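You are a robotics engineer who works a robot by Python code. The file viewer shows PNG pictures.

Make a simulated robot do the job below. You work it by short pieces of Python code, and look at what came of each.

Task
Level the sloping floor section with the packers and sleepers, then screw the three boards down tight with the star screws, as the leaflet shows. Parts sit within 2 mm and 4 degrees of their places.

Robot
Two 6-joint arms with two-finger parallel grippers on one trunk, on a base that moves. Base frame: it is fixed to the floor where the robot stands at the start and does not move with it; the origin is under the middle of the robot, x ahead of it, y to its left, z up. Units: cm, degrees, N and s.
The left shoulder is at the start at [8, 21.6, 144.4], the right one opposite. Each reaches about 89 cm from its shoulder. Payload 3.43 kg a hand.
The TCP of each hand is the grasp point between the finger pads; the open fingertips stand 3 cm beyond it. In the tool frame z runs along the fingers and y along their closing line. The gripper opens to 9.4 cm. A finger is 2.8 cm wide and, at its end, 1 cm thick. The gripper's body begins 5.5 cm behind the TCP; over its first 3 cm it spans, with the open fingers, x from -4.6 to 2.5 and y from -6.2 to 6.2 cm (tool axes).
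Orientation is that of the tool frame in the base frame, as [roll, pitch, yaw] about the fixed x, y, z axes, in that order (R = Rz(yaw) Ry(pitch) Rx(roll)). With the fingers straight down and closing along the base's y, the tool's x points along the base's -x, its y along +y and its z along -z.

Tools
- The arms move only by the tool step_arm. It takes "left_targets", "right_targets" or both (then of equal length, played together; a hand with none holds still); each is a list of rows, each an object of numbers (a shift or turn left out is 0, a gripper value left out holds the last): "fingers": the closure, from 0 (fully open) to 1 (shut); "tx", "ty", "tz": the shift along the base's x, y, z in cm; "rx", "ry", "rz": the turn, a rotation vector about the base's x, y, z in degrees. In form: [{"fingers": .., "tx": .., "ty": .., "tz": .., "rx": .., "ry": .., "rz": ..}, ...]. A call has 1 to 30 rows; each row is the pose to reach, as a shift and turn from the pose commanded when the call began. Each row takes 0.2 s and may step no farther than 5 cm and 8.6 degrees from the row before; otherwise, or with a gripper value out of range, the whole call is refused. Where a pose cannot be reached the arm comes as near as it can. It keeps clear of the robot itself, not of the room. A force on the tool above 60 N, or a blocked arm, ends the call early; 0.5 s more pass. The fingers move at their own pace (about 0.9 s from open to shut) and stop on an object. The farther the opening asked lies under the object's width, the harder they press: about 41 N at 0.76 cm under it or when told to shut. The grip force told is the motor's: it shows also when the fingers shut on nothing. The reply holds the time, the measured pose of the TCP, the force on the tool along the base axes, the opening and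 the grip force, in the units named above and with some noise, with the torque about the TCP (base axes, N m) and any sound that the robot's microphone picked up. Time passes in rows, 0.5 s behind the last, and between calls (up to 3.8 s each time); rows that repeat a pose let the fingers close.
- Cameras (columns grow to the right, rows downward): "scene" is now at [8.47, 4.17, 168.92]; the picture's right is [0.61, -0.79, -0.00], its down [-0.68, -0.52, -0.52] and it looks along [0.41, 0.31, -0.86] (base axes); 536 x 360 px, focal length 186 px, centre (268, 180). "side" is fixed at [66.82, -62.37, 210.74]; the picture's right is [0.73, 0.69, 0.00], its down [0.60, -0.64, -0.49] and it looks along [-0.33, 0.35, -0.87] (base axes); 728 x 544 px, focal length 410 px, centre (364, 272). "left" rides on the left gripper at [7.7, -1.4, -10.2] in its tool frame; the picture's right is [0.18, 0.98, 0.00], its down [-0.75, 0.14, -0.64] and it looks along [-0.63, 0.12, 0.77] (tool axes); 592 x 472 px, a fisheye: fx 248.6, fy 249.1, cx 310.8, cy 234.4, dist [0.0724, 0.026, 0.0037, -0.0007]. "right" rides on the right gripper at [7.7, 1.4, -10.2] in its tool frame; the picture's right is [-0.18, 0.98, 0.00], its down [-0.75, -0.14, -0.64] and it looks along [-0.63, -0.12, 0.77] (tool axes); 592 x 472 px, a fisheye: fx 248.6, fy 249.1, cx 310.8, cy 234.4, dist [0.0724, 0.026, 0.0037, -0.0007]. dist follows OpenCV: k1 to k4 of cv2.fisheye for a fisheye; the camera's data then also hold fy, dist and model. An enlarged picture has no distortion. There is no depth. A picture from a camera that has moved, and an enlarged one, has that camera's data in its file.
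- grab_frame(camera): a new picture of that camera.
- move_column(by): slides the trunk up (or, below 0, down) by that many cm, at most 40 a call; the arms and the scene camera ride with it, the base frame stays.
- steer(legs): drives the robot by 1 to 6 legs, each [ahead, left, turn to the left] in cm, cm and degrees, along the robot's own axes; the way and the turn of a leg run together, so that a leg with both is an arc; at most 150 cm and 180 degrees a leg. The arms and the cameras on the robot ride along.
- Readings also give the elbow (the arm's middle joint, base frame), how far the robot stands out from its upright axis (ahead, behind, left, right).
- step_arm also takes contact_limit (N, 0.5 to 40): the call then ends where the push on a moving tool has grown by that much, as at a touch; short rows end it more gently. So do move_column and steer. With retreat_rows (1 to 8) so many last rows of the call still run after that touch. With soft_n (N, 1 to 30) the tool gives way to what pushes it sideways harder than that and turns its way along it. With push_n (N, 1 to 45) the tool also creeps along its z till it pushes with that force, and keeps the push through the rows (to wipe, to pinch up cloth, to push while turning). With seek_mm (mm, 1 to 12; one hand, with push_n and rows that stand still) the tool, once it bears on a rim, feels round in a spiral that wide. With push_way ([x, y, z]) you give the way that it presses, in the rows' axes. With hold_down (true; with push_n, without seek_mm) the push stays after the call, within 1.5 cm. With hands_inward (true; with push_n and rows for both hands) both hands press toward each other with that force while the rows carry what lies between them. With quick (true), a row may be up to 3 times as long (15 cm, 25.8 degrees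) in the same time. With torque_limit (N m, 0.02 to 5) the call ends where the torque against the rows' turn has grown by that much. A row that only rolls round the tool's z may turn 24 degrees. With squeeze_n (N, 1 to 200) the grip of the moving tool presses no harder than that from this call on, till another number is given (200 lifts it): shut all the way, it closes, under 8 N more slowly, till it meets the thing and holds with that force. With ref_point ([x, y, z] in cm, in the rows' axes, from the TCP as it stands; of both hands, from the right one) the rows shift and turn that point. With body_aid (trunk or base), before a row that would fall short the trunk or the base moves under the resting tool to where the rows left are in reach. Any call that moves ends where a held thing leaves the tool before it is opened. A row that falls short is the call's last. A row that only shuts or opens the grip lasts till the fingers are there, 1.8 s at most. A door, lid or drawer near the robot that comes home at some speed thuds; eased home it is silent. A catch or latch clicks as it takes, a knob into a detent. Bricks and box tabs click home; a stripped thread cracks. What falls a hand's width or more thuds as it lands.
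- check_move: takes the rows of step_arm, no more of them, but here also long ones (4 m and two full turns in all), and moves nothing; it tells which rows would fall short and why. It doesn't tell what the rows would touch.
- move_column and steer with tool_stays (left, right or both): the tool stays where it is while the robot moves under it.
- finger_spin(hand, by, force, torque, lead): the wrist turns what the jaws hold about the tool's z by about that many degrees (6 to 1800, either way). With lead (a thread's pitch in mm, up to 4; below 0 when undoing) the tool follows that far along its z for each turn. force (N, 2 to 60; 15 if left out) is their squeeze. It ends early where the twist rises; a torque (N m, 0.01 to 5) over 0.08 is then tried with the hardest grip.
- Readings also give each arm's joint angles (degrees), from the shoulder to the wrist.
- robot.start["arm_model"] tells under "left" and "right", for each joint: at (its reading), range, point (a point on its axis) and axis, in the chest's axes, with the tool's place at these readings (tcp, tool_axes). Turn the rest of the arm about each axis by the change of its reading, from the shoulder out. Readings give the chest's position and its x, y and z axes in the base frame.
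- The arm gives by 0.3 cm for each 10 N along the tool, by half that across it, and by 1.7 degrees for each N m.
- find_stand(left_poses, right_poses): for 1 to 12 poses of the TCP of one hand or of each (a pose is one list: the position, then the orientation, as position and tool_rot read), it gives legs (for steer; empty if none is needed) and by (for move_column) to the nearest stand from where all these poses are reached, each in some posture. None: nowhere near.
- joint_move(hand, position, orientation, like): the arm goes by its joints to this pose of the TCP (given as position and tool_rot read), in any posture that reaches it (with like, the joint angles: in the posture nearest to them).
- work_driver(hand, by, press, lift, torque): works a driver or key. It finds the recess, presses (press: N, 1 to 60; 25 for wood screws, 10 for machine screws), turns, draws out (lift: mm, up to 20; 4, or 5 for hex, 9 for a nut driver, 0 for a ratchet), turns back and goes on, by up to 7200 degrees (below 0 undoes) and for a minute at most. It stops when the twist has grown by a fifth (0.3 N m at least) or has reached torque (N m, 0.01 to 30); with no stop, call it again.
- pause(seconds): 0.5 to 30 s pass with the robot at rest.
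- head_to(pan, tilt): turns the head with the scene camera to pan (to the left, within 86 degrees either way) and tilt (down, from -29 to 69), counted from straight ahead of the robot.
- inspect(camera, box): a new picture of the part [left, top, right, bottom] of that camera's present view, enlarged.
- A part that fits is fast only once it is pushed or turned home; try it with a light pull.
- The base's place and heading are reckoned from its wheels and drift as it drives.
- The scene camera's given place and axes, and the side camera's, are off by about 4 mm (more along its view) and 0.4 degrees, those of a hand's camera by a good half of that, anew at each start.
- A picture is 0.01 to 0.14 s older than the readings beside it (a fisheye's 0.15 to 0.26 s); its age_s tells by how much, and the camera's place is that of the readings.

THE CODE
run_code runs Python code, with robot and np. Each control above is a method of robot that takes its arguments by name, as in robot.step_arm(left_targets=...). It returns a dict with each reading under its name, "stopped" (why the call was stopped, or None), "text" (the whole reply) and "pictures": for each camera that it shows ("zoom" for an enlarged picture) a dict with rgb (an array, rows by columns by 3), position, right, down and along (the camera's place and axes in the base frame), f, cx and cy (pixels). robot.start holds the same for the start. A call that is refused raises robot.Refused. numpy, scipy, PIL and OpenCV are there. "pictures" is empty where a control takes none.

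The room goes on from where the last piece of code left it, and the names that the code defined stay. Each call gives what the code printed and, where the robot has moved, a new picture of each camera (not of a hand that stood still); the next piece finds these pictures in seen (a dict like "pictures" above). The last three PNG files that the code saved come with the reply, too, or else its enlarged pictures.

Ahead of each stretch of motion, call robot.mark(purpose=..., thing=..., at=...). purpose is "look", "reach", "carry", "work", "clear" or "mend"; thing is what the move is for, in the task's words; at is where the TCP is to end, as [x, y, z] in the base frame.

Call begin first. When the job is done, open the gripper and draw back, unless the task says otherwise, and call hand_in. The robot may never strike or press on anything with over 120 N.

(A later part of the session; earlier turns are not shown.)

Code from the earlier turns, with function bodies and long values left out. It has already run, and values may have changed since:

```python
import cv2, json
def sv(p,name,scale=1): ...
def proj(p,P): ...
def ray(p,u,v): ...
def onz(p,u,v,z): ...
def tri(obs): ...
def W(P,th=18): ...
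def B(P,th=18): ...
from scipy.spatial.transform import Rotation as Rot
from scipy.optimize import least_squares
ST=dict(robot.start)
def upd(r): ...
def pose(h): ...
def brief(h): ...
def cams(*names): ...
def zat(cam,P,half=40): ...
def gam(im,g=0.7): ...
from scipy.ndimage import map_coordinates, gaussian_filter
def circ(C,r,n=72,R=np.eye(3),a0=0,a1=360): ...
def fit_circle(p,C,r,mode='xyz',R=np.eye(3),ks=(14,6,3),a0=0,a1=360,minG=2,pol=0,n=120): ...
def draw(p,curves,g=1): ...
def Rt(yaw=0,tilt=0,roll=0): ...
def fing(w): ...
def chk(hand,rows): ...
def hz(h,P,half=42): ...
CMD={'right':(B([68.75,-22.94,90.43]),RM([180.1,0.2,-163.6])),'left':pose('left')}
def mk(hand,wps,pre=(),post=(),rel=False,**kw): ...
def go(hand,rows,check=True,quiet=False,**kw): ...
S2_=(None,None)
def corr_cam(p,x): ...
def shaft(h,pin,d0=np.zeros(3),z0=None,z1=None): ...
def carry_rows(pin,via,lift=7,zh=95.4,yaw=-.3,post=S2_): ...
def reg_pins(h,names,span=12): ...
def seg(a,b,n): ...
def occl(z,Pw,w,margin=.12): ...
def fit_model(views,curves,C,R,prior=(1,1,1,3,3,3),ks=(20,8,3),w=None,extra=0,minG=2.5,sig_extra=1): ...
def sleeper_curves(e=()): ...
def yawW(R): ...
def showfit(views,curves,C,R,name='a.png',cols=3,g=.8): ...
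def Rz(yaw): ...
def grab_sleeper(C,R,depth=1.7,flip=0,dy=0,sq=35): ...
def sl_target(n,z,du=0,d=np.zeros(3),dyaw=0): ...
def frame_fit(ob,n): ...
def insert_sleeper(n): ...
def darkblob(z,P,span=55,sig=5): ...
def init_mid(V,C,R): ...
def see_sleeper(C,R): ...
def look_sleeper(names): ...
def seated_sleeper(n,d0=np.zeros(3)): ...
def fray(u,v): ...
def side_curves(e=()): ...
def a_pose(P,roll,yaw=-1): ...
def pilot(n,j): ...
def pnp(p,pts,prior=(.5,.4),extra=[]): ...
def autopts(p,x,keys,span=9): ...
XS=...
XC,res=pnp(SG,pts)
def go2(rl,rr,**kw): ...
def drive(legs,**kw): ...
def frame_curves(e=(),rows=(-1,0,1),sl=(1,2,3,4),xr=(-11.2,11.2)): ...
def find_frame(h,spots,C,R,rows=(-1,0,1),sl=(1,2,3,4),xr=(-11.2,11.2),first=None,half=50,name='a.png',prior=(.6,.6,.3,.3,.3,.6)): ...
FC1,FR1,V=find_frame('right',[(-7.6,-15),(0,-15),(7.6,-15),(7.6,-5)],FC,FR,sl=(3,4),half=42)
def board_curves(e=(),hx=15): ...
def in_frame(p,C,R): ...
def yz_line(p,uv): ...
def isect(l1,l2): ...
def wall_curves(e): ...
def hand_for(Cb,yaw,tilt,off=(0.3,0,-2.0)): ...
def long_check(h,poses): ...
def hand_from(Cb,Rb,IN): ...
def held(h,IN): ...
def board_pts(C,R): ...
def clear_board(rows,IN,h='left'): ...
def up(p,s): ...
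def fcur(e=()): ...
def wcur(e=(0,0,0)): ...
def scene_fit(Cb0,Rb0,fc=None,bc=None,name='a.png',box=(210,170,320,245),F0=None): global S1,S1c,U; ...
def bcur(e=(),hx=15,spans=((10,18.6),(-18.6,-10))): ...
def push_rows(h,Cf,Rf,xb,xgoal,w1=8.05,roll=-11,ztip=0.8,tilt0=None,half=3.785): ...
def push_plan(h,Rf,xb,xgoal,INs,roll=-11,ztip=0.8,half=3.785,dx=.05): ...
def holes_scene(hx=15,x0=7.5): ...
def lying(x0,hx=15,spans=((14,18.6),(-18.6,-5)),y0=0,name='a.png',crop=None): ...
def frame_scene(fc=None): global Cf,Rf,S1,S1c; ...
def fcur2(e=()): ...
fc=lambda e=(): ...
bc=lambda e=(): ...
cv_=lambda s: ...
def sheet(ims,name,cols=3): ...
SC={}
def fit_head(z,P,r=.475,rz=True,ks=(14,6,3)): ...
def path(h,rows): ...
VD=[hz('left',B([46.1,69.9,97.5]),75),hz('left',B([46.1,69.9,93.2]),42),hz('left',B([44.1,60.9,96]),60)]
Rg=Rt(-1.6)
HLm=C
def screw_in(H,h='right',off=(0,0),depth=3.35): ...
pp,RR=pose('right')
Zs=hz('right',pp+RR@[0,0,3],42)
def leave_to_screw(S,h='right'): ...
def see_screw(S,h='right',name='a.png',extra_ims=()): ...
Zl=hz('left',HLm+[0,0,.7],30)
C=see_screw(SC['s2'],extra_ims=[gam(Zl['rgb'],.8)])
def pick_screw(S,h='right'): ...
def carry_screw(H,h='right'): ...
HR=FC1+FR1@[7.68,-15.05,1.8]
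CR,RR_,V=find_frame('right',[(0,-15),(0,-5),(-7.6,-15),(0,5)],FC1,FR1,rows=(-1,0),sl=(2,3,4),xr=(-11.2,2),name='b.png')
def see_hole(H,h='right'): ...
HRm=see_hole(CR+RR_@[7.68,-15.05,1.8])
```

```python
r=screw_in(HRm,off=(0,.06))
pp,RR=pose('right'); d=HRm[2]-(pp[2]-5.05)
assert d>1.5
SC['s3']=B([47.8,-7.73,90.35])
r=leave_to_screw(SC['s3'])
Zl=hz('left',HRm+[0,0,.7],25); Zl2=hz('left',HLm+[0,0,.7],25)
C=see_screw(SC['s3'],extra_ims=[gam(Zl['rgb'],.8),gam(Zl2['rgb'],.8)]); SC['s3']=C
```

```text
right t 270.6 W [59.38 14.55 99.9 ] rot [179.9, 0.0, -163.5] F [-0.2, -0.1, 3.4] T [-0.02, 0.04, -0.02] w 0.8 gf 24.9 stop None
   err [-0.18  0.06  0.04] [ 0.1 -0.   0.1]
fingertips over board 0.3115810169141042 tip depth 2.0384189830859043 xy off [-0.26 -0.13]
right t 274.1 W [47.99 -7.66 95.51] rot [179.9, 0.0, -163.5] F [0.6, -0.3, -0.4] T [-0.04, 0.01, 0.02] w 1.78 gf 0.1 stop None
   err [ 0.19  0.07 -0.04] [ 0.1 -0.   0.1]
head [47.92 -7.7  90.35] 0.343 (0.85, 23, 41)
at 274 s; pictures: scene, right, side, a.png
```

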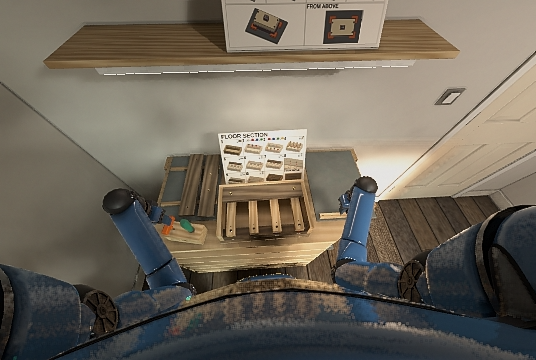

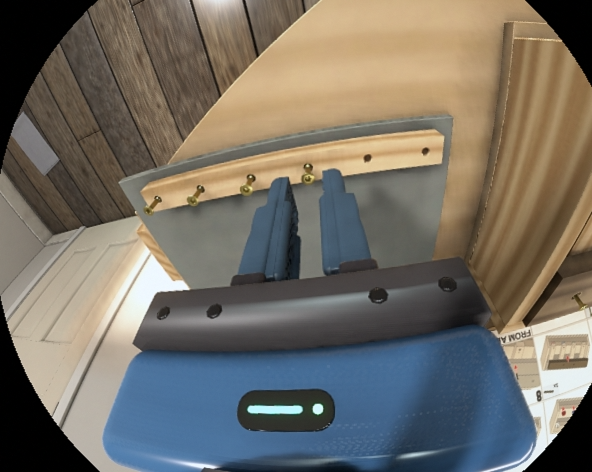

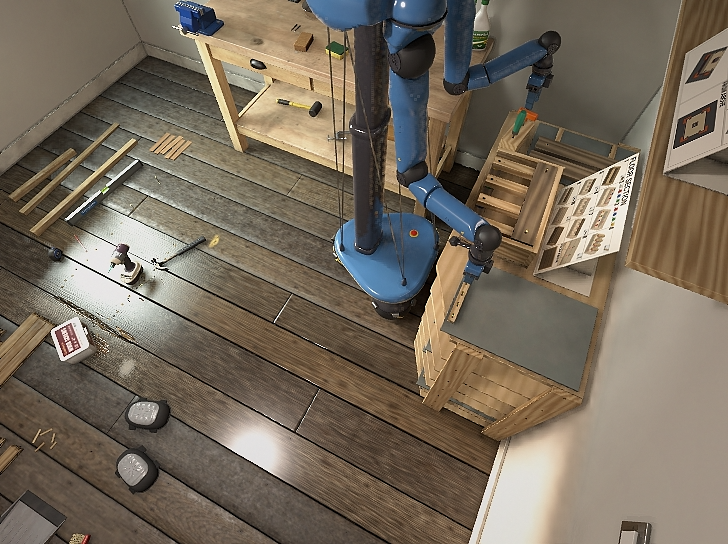

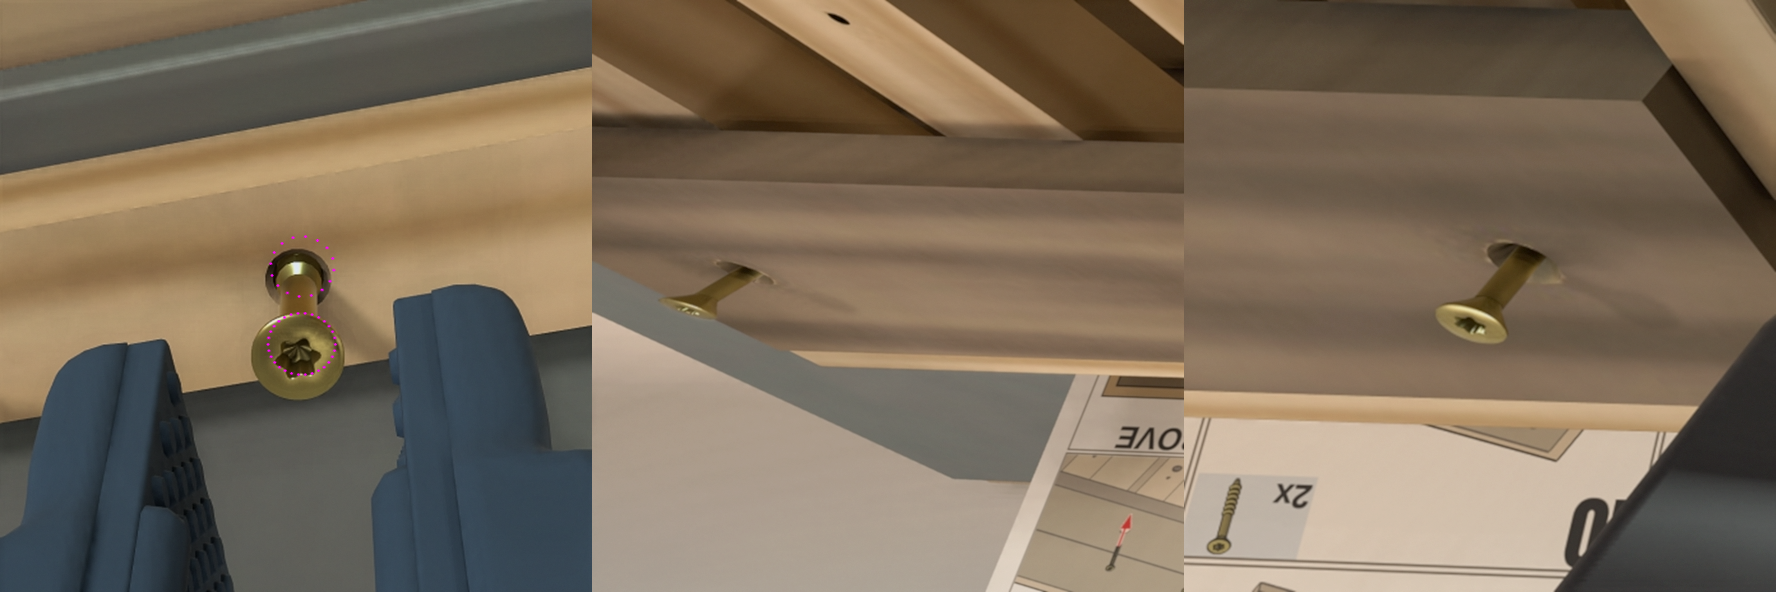

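```python
from scipy.spatial import ConvexHull
from scipy.ndimage import binary_erosion, label as _label
VD2=hz('left',B([46.1,69.9,98.3]),60)
cams('scene','side')
Zsc=corr_cam(zat('scene',B([46.1,69.9,96.5]),24),XC); Zsd=corr_cam(zat('side',B([46.1,69.9,96.5]),30),XS)
def orange_contour(z):
    im=gaussian_filter(z['rgb'].astype(float),(.8,.8,0)); s=(im[...,0]-im[...,1])/(im[...,0]+10)
    lab,n=_label(s>.33); k=np.argmax(np.bincount(lab.ravel())[1:])+1
    cs,_=cv2.findContours((lab==k).astype(np.uint8),cv2.RETR_EXTERNAL,cv2.CHAIN_APPROX_NONE)
    return max(cs,key=len)[:,0,:].astype(float)+.5
sph=np.array([[np.cos(a)*np.cos(b),np.sin(a)*np.cos(b),np.sin(b)] for a in np.radians(np.arange(0,360,20)) for b in np.radians(np.arange(-80,81,20))])
def bar_pts(C,R,d):
    L,w,h,rho=d
    cor=np.array([[sx*(L/2-rho),sy*(w/2-rho),sz*(h/2-rho)] for sx in(-1,1) for sy in(-1,1) for sz in(-1,1)])
    return (cor[:,None]+rho*sph[None]).reshape(-1,3)@R.T+C
def hull_dist(q,E):
    H=ConvexHull(q).equations; return (E@H[:,:2].T+H[:,2]).max(1)
VT=[VD[0],VD2,Zsc,Zsd]; EC=[orange_contour(z)[::3] for z in VT]
def unb(x): return B(x[:3]),Rz(x[3])@Rot.from_rotvec([x[4],x[5],0],degrees=True).as_matrix(),x[6:10]
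def resb(x):
    C,R,d=unb(x); P=bar_pts(C,R,d); out=[]
    for i,(z,E) in enumerate(zip(VT,EC)):
        off=np.zeros(3) if i==1 else x[10+3*(i if i==0 else i-1):13+3*(i if i==0 else i-1)]
        out.append(hull_dist(proj(z,P+off),E)+.5)
    return np.concatenate(out+[x[10:13]/.1*3,x[13:]/.2*3,x[4:6]/1*3])
x0=np.r_[46.1,69.9,98.5,-10,0,0,7.2,1.9,2.3,.3,np.zeros(9)]
s=least_squares(resb,x0,loss='cauchy',f_scale=3); s=least_squares(resb,s.x,loss='cauchy',f_scale=1); print(s.x, np.median(np.abs(s.fun))); XT=s.x
C,R,d=unb(s.x); P=bar_pts(C,R,d); ims=[]
for i,z in enumerate(VT):
    off=np.zeros(3) if i==1 else s.x[10+3*(i if i==0 else i-1):13+3*(i if i==0 else i-1)]
    q=proj(z,P+off); ims.append(draw(z,[(P+off)[ConvexHull(q).vertices],seg(C+off,C+off-R[:,2]*5.4,10)],.8))
sheet(ims,'a.png',2)
```

```text
[ 46.02  70.07  98.58 -12.25   0.27  -0.47   7.62   2.22   2.42   0.41   0.09  -0.09   0.02   0.07  -0.05  -0.02   0.03  -0.    -0.37] 0.34148271457519286
at 274 s; pictures: a.png
```

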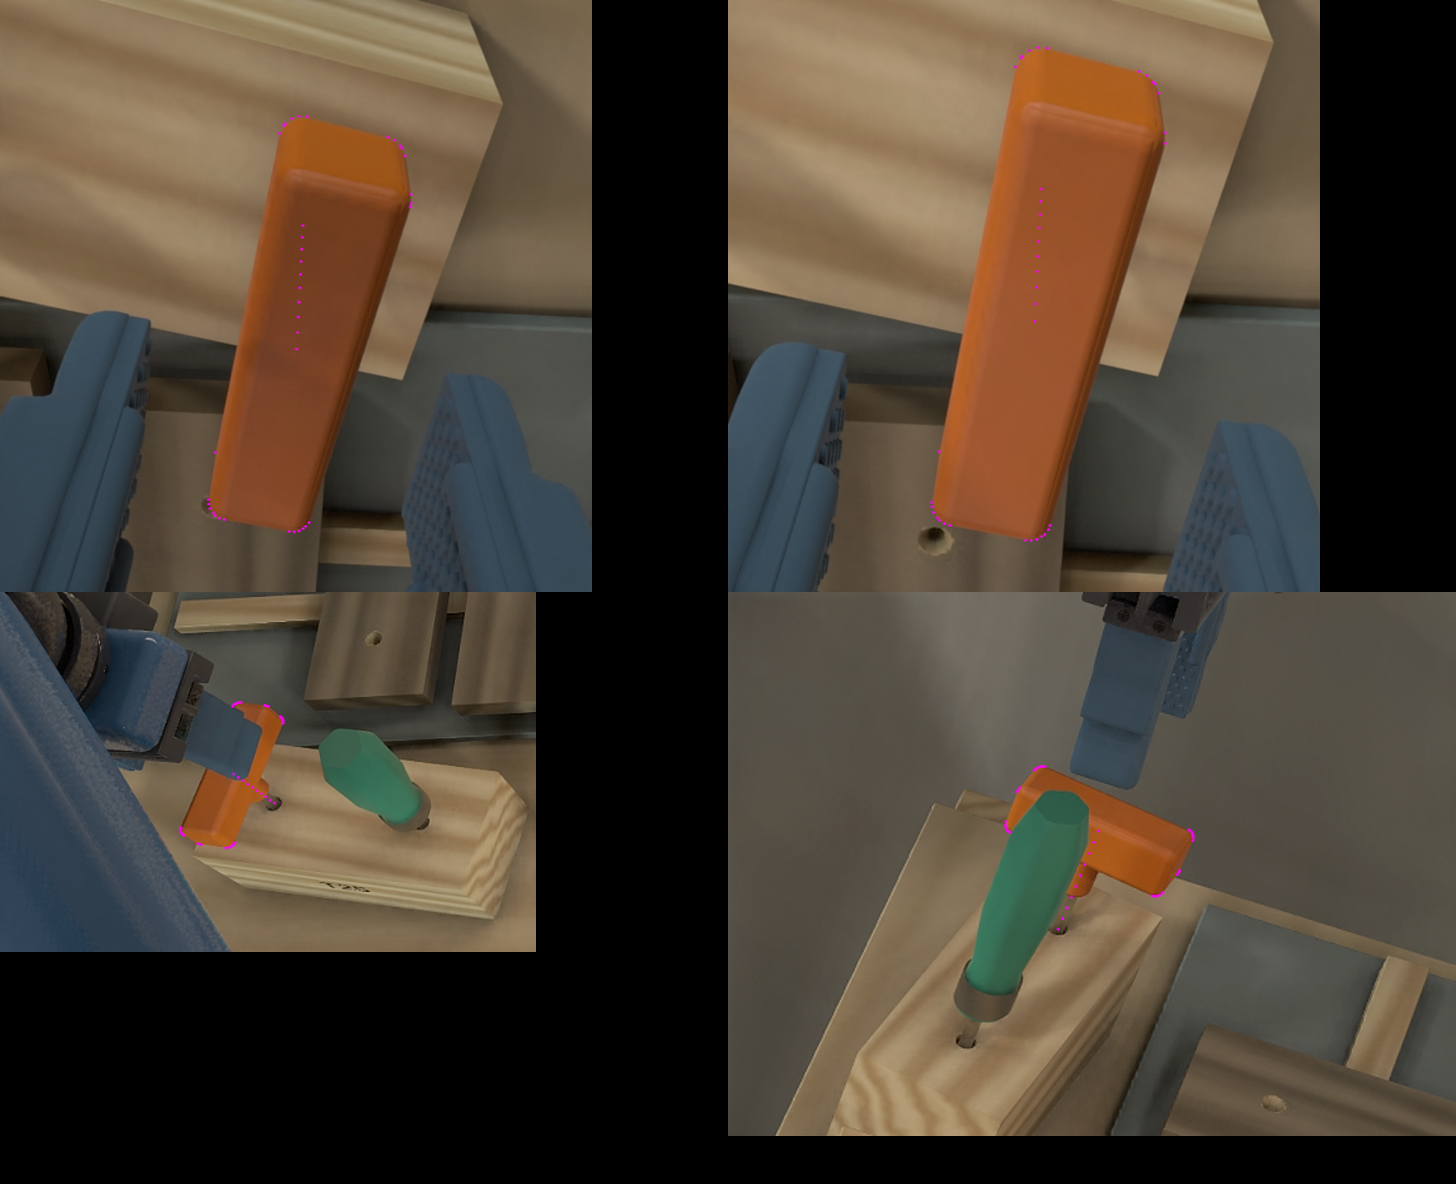

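```python
CT,RT_,dT=unb(XT); Rd=Rt(XT[3]); p=np.r_[CT[:2],97.45]
robot.mark(purpose='reach',thing='T-handle star driver',at=p.tolist())
pp,RR=pose('left')
rows=mk('left',[(np.r_[p[:2],103.2],Rt(XT[3],1.5),1.5),(p,Rd)],rel=True,v=2,post=S2_)
r=go('left',rows,contact_limit=8)
pp,RR=pose('left')
VD3=hz('left',pp+RR@[2,0,-1.2],85)
cams('scene','side')
Zsc2=corr_cam(zat('scene',B([46.1,69.9,96.5]),24),XC); Zsd2=corr_cam(zat('side',B([46.1,69.9,96.5]),30),XS)
q=proj(VD3,bar_pts(CT,RT_,dT)); sheet([draw(VD3,[bar_pts(CT,RT_,dT)[ConvexHull(q).vertices]],.8),gam(Zsc2['rgb']),gam(Zsd2['rgb'])],'a.png',3)
```

```text
left t 278.1 W [46.07 69.98 97.43] rot [179.8, -0.1, -174.1] F [0.2, 0.1, 0.0] T [-0.02, 0.01, 0.01] w 4.59 gf 0.0 stop None
   err [ 0.04 -0.18 -0.08] [-0.18  0.14  0.05]
at 278 s; pictures: scene, left, side, a.png
```

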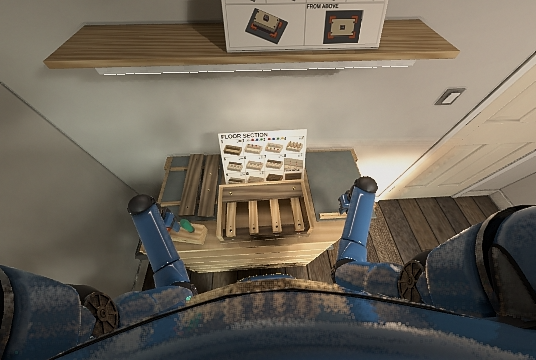

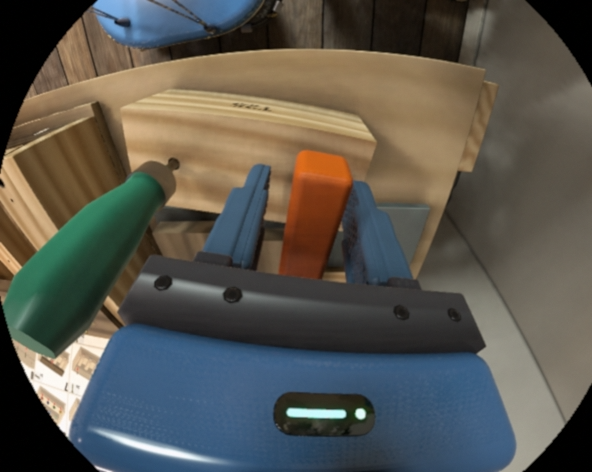

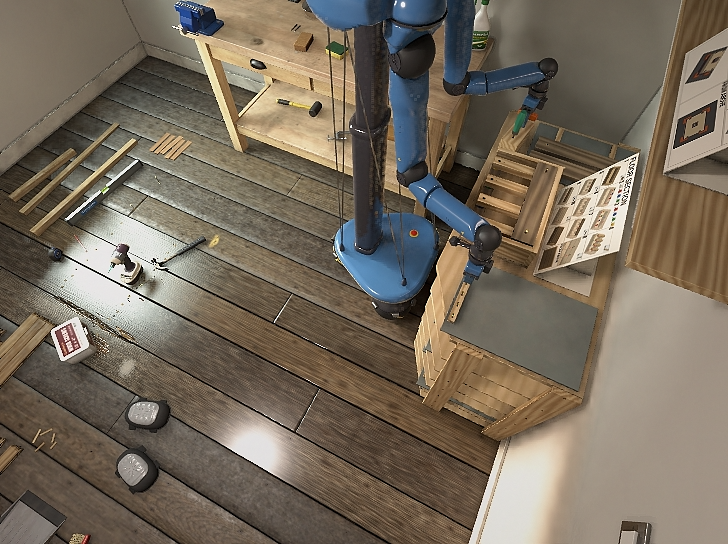

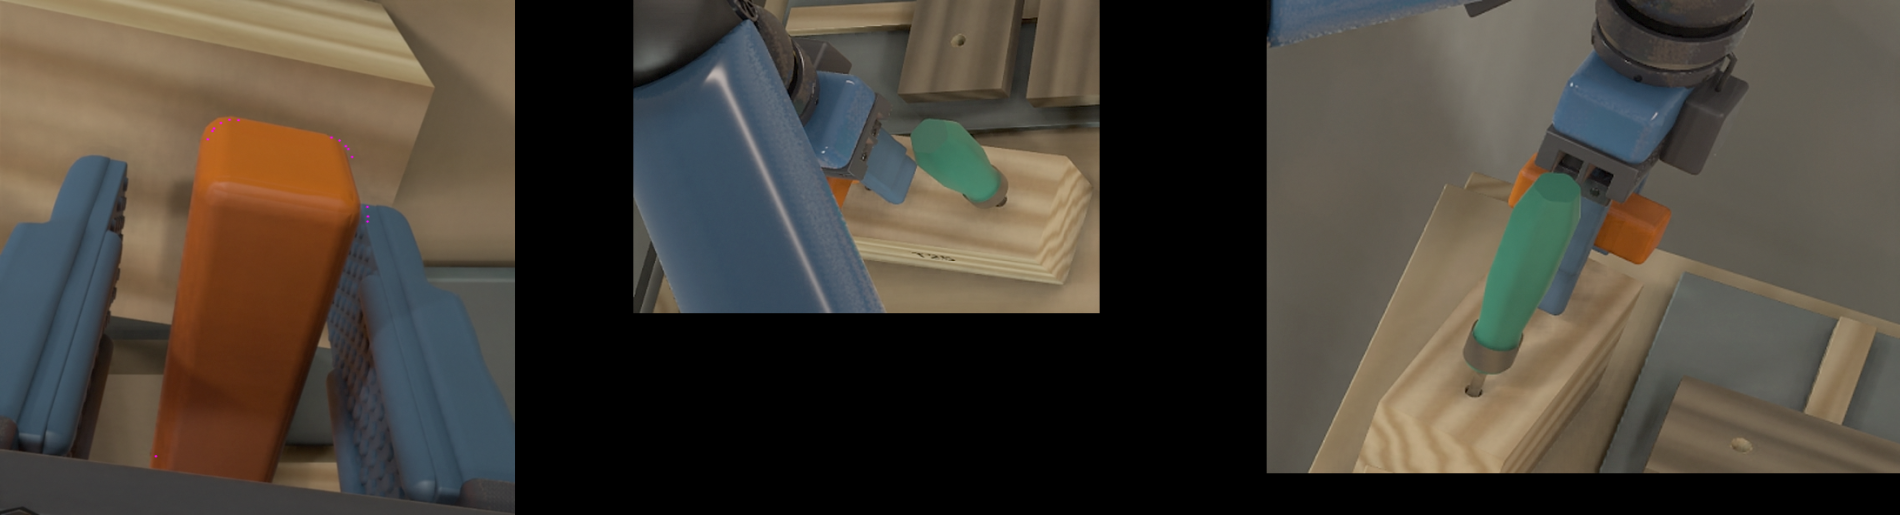

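```python
VT=[VD3,VD[0],VD2,Zsc,Zsd]; EC=[orange_contour(z)[::3] for z in VT]
EC[0]=EC[0][EC[0][:,1]<500]
sig=[None,.08,.08,.2,.3]
def resb(x):
    C,R,d=unb(x); P=bar_pts(C,R,d); out=[]
    for i,(z,E) in enumerate(zip(VT,EC)):
        off=np.zeros(3) if i==0 else x[7+3*i:10+3*i]
        out.append(hull_dist(proj(z,P+off),E)+.5)
        if i: out.append(np.repeat(off/sig[i],9))
    return np.concatenate(out+[x[4:6]/1*3])
x0=np.r_[XT[:10],np.zeros(12)]
s=least_squares(resb,x0,loss='cauchy',f_scale=3); s=least_squares(resb,s.x,loss='cauchy',f_scale=1); print(s.x, np.median(np.abs(s.fun)))
CT,RT_,dT=unb(s.x); print('bar in tool',RR.T@(CT-pp),'axis in tool',RR.T@-RT_[:,2],'bar dir',RR.T@RT_[:,0])
# the stand's top, for putting the driver back
Zb=[hz('left',B([x,y,93.15]),60) for x,y in[(43.5,72),(43,58)]]
sheet([gam(z['rgb'],.8) for z in Zb],'a.png')
```

```text
[ 45.97  69.97  98.53 -12.25   0.35  -0.35   7.63   2.22   2.39   0.41   0.1    0.02   0.07   0.02   0.11   0.05   0.08   0.05   0.03   0.08  -0.05
  -0.19] 0.33673444490907656
bar in tool [ 0.09 -0.02 -1.1 ] axis in tool [-0.01  0.    1.  ] bar dir [-1.   -0.   -0.01]
at 278 s; pictures: a.png
```

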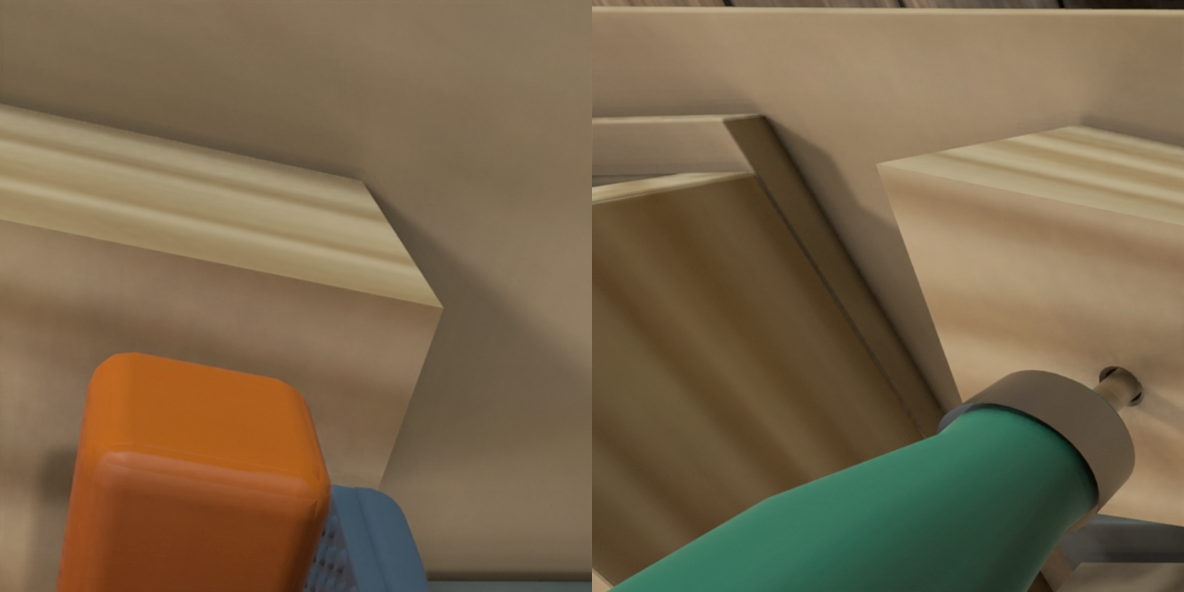

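```python
r=go('left',[dict(fingers=1.0),dict()],squeeze_n=200)
GD=pose('left'); CMD['left']=GD
pp,RR=GD
for up_ in(7.0,7.3,7.6): print(up_,chk('left',mk('left',[(pp+[0,0,up_],RR)],v=1.5))[:120])
```

```text
left t 279.1 W [46.03 69.97 97.44] rot [179.8, -0.2, -174.1] F [-0.3, 0.2, 0.6] T [0.02, 0.05, 0.03] w 2.56 gf 41.3 stop None
   err [ 0.   -0.19 -0.07] [-0.16  0.24  0.05]
7.0 every row is in reach
7.3 every row is in reach
7.6 left hand would fall short: row 6 (row 6: joint 5 at its end (1 is at the shoulder); short by 0.4 cm and 0.0 degrees; no
at 279 s; pictures: scene, left, side
```

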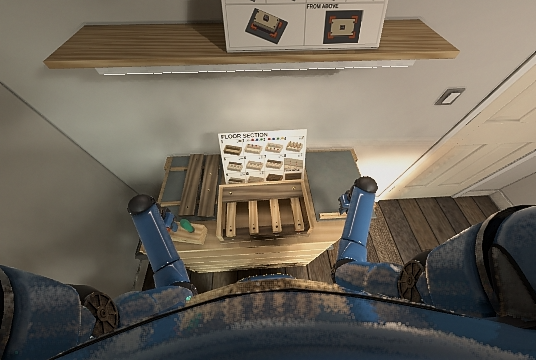

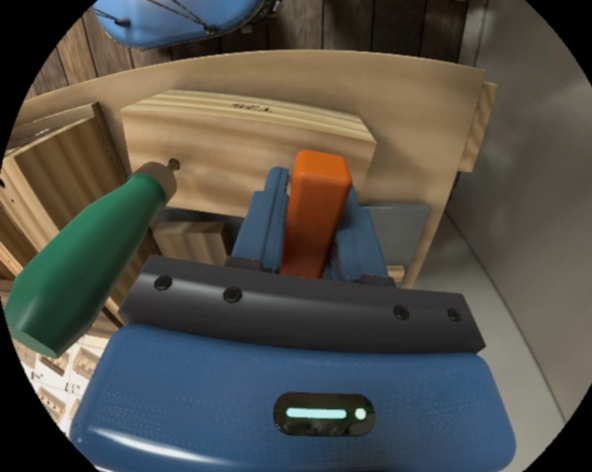

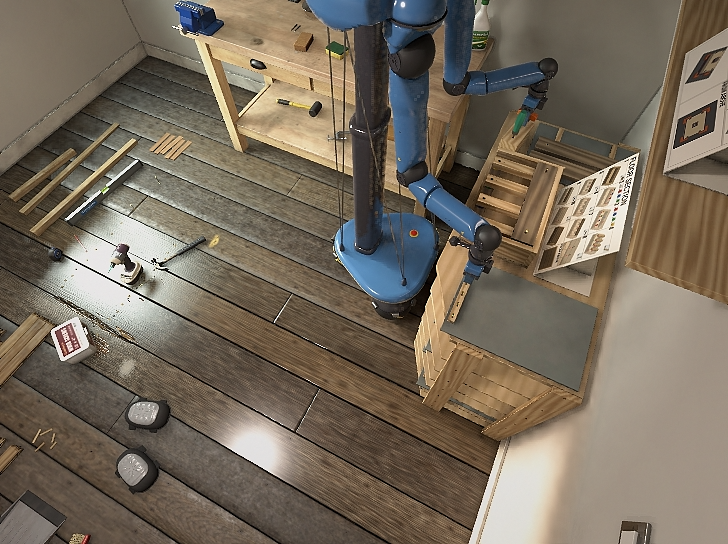

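```python
robot.mark(purpose='carry',thing='T-handle star driver',at=B([59.7,44.6,109.2]).tolist())
r=go('left',mk('left',[(pp+[0,0,7.1],RR)],v=1.4,acc=.7,post=S2_),contact_limit=12)
pp,RR=pose('left')
Zt=hz('left',pp+RR@[0,0,10.3],25)
cams('scene','side')
Zsc2=corr_cam(zat('scene',pp+RR@[0,0,9],20),XC); Zsd2=corr_cam(zat('side',pp+RR@[0,0,9],25),XS)
ax=seg(pp+RR@[0,0,8],pp+RR@[0,0,11],7)
sheet([draw(z,[ax],.8) for z in(Zt,Zsc2,Zsd2)],'a.png',3)
```

```text
left t 282.7 W [ 46.07  70.   104.43] rot [179.8, -0.2, -174.1] F [-0.1, -0.6, -0.4] T [-0.03, -0.02, -0.01] w 2.56 gf 40.7 stop None
   err [ 0.03  0.03 -0.11] [0. 0. 0.]
at 283 s; pictures: scene, left, side, a.png
```

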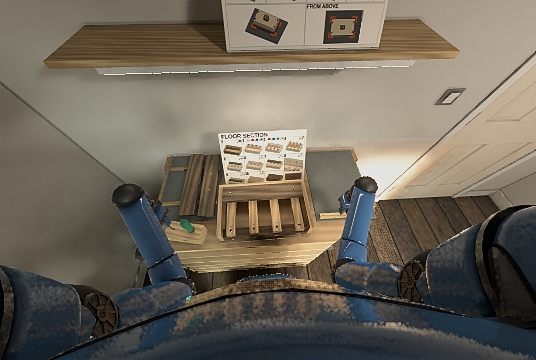

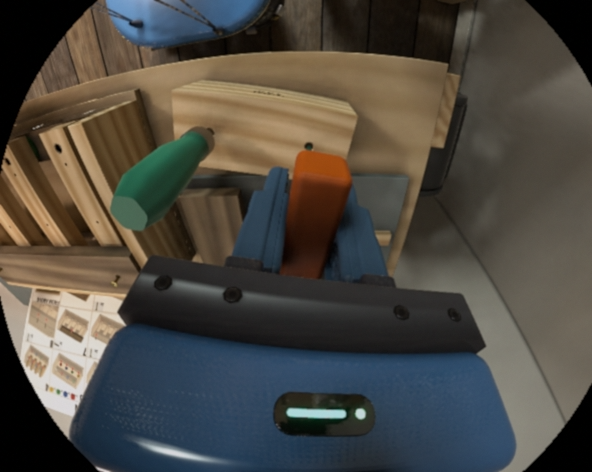

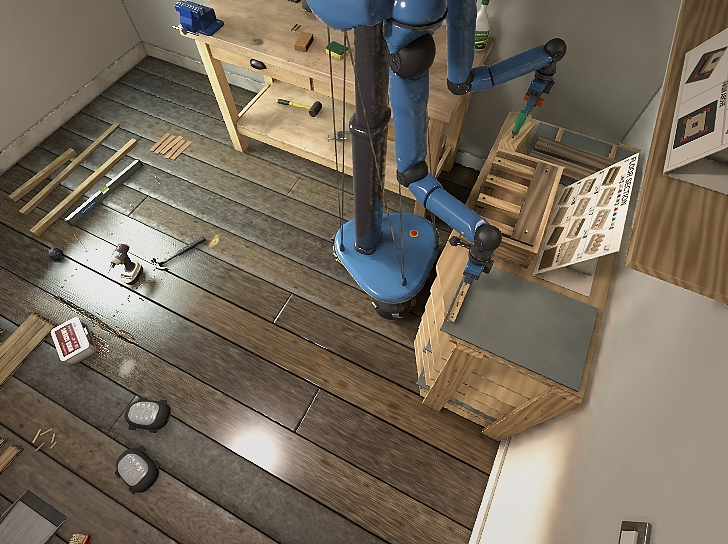

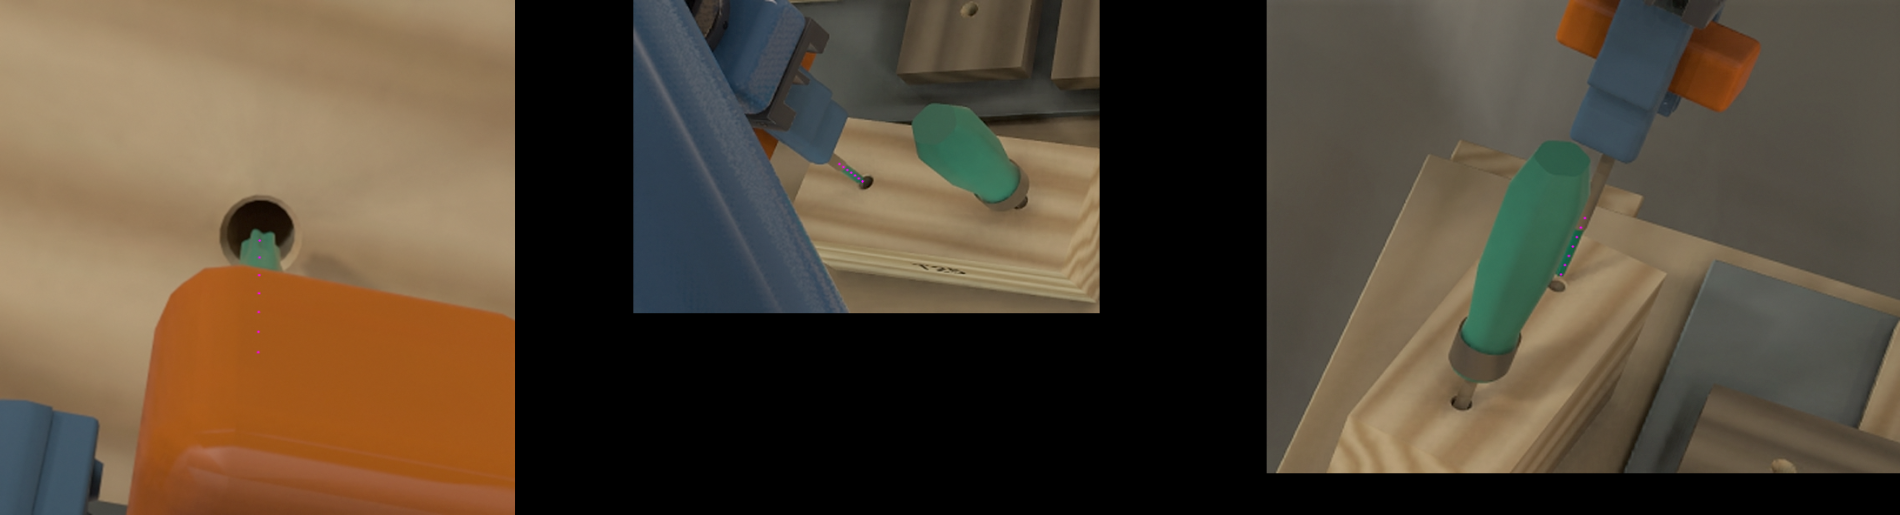

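```python
def crop(p,P,half,s):
    u,v=proj(p,P); l=int(u-half); t=int(v-half); q=dict(p); q.pop('_f',None)
    im=cv2.copyMakeBorder(p['rgb'],half*2,half*2,half*2,half*2,cv2.BORDER_CONSTANT)
    q['rgb']=im[t+2*half:t+4*half,l+2*half:l+4*half]; q['cx']=p['cx']-l; q['cy']=p['cy']-t; return up(q,s)
Pt=pp+RR@[0,0,10.8]
T3=[crop(Zt,Pt,100,3),crop(Zsc2,Pt,30,10),crop(Zsd2,Pt,50,6)]
sheet([gam(z['rgb'],.8) for z in T3],'a.png')
```

```text
at 283 s; pictures: a.png
```

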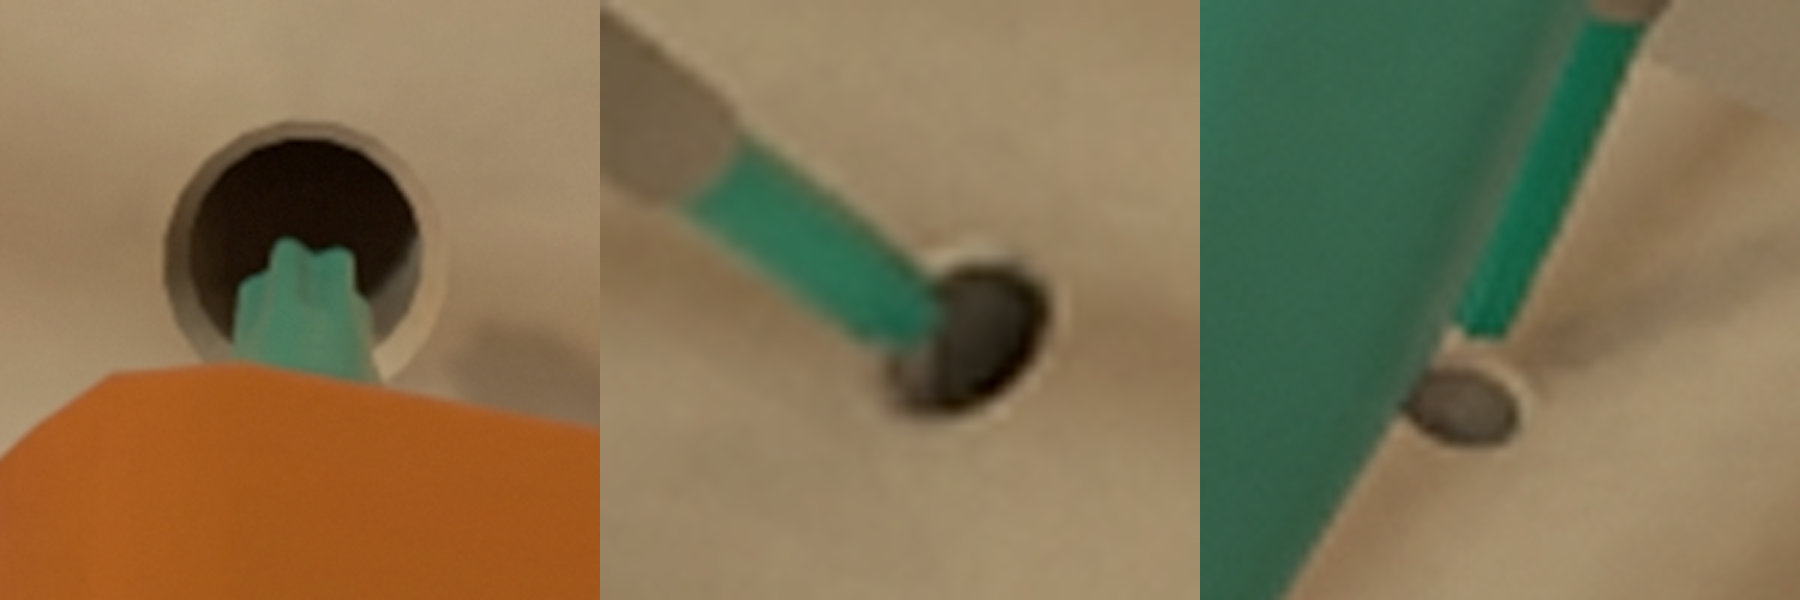

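```python
hp=[(305,255),(368,330),(265,400)]; tp=[(303,300),(288,308),(287,324)]
X,e=tri([(z,*q) for z,q in zip(T3,hp)]); print('hole',W(X),e)
Hs=onz(T3[0],*hp[0],X[2]); obs=[]
for z,q,t in zip(T3,hp,tp):
    d=ray(z,*q); foot=z['position']+d*((Hs-z['position'])@d); z2=dict(z); z2['position']=z['position']+Hs-foot; obs.append((z2,*t))
X2,e=tri(obs); print('tip',W(X2),e,'tip-hole',W(X2-Hs),'in tool',RR.T@(X2-pp))
C,r_,q=fit_circle(Zt,Hs,.5,mode='xyr',ks=(6,3),a0=0,a1=360); print(W(C),r_,q)
TIP=RR.T@(X2-pp); HD=Hs.copy(); GD1=(pp.copy(),RR.copy())
Zb=[hz('left',B([x,y,93.15]),50) for x,y in[(44,71),(43,58)]]
sheet([gam(z['rgb'],.8) for z in Zb],'a.png')
```

```text
hole [46.13 70.05 92.91] [0.025733852927456353, 0.044769490957782966, 0.06815528373704562]
tip [46.09 70.1  93.5 ] [0.04606407057019311, 0.07694402763383482, 0.040237223548801] tip-hole [-0.07  0.04  0.59] in tool [-0.04  0.06 10.93]
[46.18 70.06 92.91] 0.4633269092884368 (0.13, 90)
at 283 s; pictures: a.png
```

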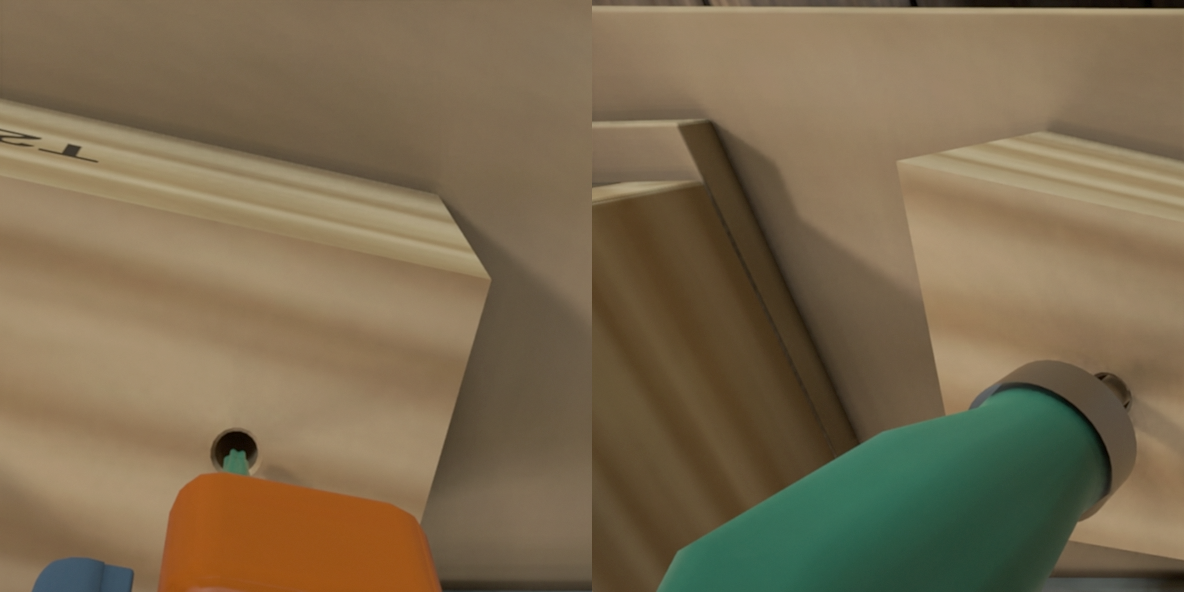

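```python
TIP=np.array([-.01,.04,10.85]); CMD['left']=pose('left'); pp,RR=CMD['left']
Rv=Rt(-12)
wps=[(B([51,69.8,107]),Rt(-12,6),3),(B([61,63,110.2]),Rt(-12,3),6),(B([67.25,50.6,110.3]),Rv,0)]
rows=mk('left',wps,v=3.5,acc=1.2); print(chk('left',rows))
for p,R in path('left',rows): print(W(p),W(p+R@TIP))
r=go('left',rows)
drive([[-7.45,-6.0,0]])
upd(robot.pause(seconds=1.0)); 
for h in('left','right'): CMD[h]=pose(h); brief(h)
pp,RR=pose('left')
Zt=hz('left',pp+RR@[0,0,11.5],30); sv(Zt,'a.png',1.5)
```

```text
left hand would fall short: row 6, 7 (row 6: joint 5 at its end (1 is at the shoulder); short by 1.1 cm and 1.0 degrees; another posture of the arm reaches the last pose; with body_aid the robot looks for a place from which the rows are in reach)
[ 46.74  69.97 104.78] [46.88 70.02 93.93]
[ 48.38  69.91 105.63] [48.9  69.86 94.8 ]
[ 50.98  69.42 106.87] [51.93 69.26 96.06]
[ 53.63  68.01 107.84] [54.61 67.84 97.04]
[ 56.16  66.29 108.65] [57.01 66.15 97.84]
[ 58.59  64.39 109.37] [59.29 64.28 98.55]
[ 60.76  62.14 109.88] [61.32 62.06 99.05]
[ 62.61  59.59 110.17] [63.03 59.54 99.33]
[ 64.12  56.81 110.25] [64.42 56.79 99.4 ]
[ 65.49  54.09 110.27] [65.66 54.1  99.42]
[ 66.47  52.15 110.29] [66.56 52.17 99.44]
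[ 67.05  50.99 110.3 ] [67.09 51.02 99.45]
[ 67.25  50.6  110.3 ] [67.27 50.64 99.45]
Traceback (most recent call last):
  File "code136", line 7, in <module>
    r=go('left',rows)
  File "code32", line 18, in go
    if 'every row is in reach' not in t: raise RuntimeError(t)
                                         ^^^^^^^^^^^^^^^^^^^^^
RuntimeError: left hand would fall short: row 6, 7 (row 6: joint 5 at its end (1 is at the shoulder); short by 1.1 cm and 1.0 degrees; another posture of the arm reaches the last pose; with body_aid the robot looks for a place from which the rows are in reach)
at 283 s; pictures: scene, side
```

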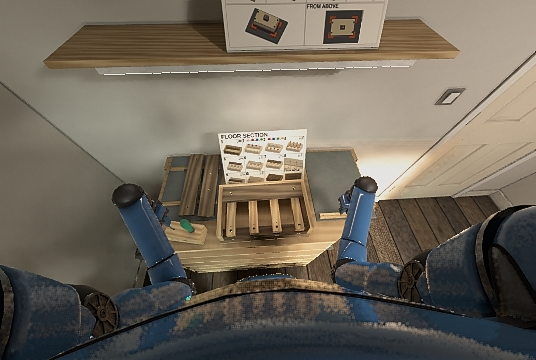

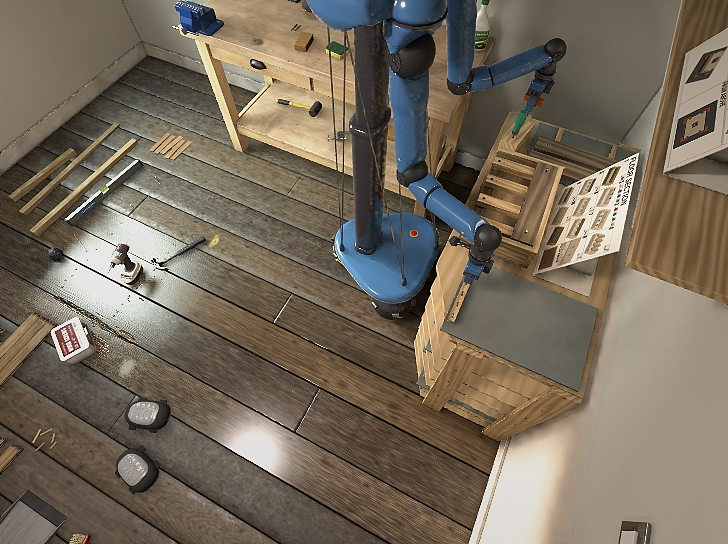

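```python
def ok1(h,poses): return 'every row is in reach' in long_check(h,poses)
via=[(B([55,69,107]),Rt(-12,8)),(B([68,56,109]),Rt(-12,5))]
for du,dv in[(7.45,6),(9,8),(10,10),(9,6)]:
    res=[]
    for P in[(59.8,44.6),(59.7,14.6)]:
        row=[]
        for z,t in[(110.3,0),(111.5,0),(109.3,-3),(109.3,-2),(107.3,0),(107.3,-3),(105,0)]:
            az=np.degrees(np.arctan2(P[1]+dv-53.1,P[0]+du-14.5))
            R=Rot.from_rotvec(Rz(az)[:,1]*-t,degrees=True).as_matrix()@Rt(-12)
            row.append(int(ok1('left',via+[(B([P[0]+du,P[1]+dv,108]),Rt(-12,4)),(B([P[0]+du,P[1]+dv,z]),R)])))
        res.append(row)
    print(du,dv,res)
```

```text
7.45 6 [[1, 1, 1, 1, 1, 1, 1], [1, 1, 1, 1, 1, 1, 1]]
9 8 [[1, 1, 1, 1, 1, 1, 1], [1, 1, 1, 1, 1, 1, 1]]
10 10 [[1, 1, 1, 1, 1, 1, 1], [1, 1, 1, 1, 1, 1, 1]]
9 6 [[1, 1, 1, 1, 1, 1, 1], [1, 1, 1, 1, 1, 1, 1]]
at 283 s; pictures: scene, side
```

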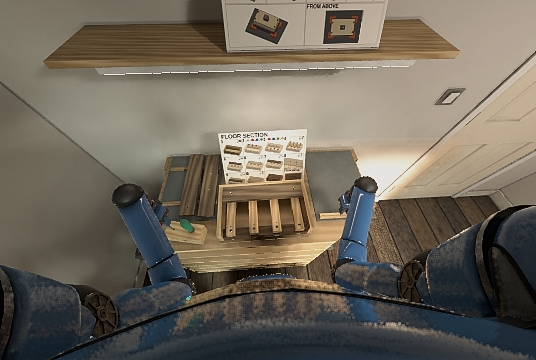

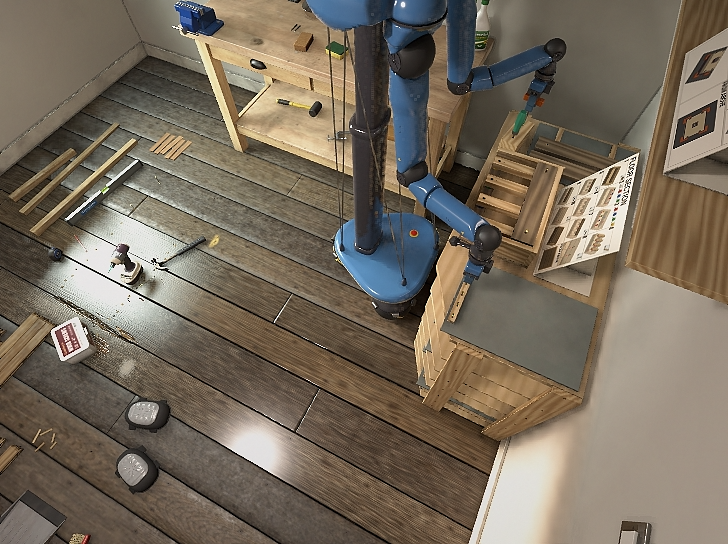

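```python
wps=[(B([52,69.8,107]),Rt(-12,7),3),(B([63,64,109.3]),Rt(-12,5),6),(B([68.8,52.6,110.3]),Rv,0)]
rows=mk('left',wps,v=3.5,acc=1.2)
r=go('left',rows)
drive([[-9,-8,0]])
upd(robot.pause(seconds=1.0)); 
for h in('left','right'): CMD[h]=pose(h); brief(h)
pp,RR=pose('left')
Zt=hz('left',pp+RR@[0,0,11.5],30); sv(Zt,'a.png',1.5)
```

```text
left t 285.7 W [ 68.95  52.42 110.19] rot [-179.9, 0.1, -173.9] F [-0.6, -0.8, -0.3] T [0.02, 0.02, 0.04] w 2.56 gf 41.0 stop None
   err [ 0.15 -0.18 -0.11] [-0.12 -0.08  0.1 ]
left t 287.7 W [ 59.84  44.46 110.42] rot [-179.9, 0.1, -173.7] F [-0.7, -0.4, -1.1] T [-0.02, 0.0, 0.0] w 2.56 gf 41.1 stop None
right t 287.7 W [ 38.98 -15.79  95.41] rot [180.0, 0.1, -163.4] F [0.0, -0.1, 0.1] T [0.01, 0.04, 0.01] w 1.78 gf 0.0 stop None
base [-2.76 23.46] 18.3 chest [ -2.78  23.37 150.59]
left t 288.7 W [ 59.84  44.59 110.17] rot [-179.8, 0.1, -173.7] F [0.1, -0.2, -0.7] T [0.01, 0.01, -0.01] w 2.56 gf 40.6 stop None
right t 288.7 W [ 39.06 -15.59  95.39] rot [-179.9, 0.1, -163.4] F [0.7, 0.4, -0.6] T [0.04, -0.05, -0.02] w 1.78 gf 0.1 stop None
at 289 s; pictures: scene, right, left, side, a.png
```

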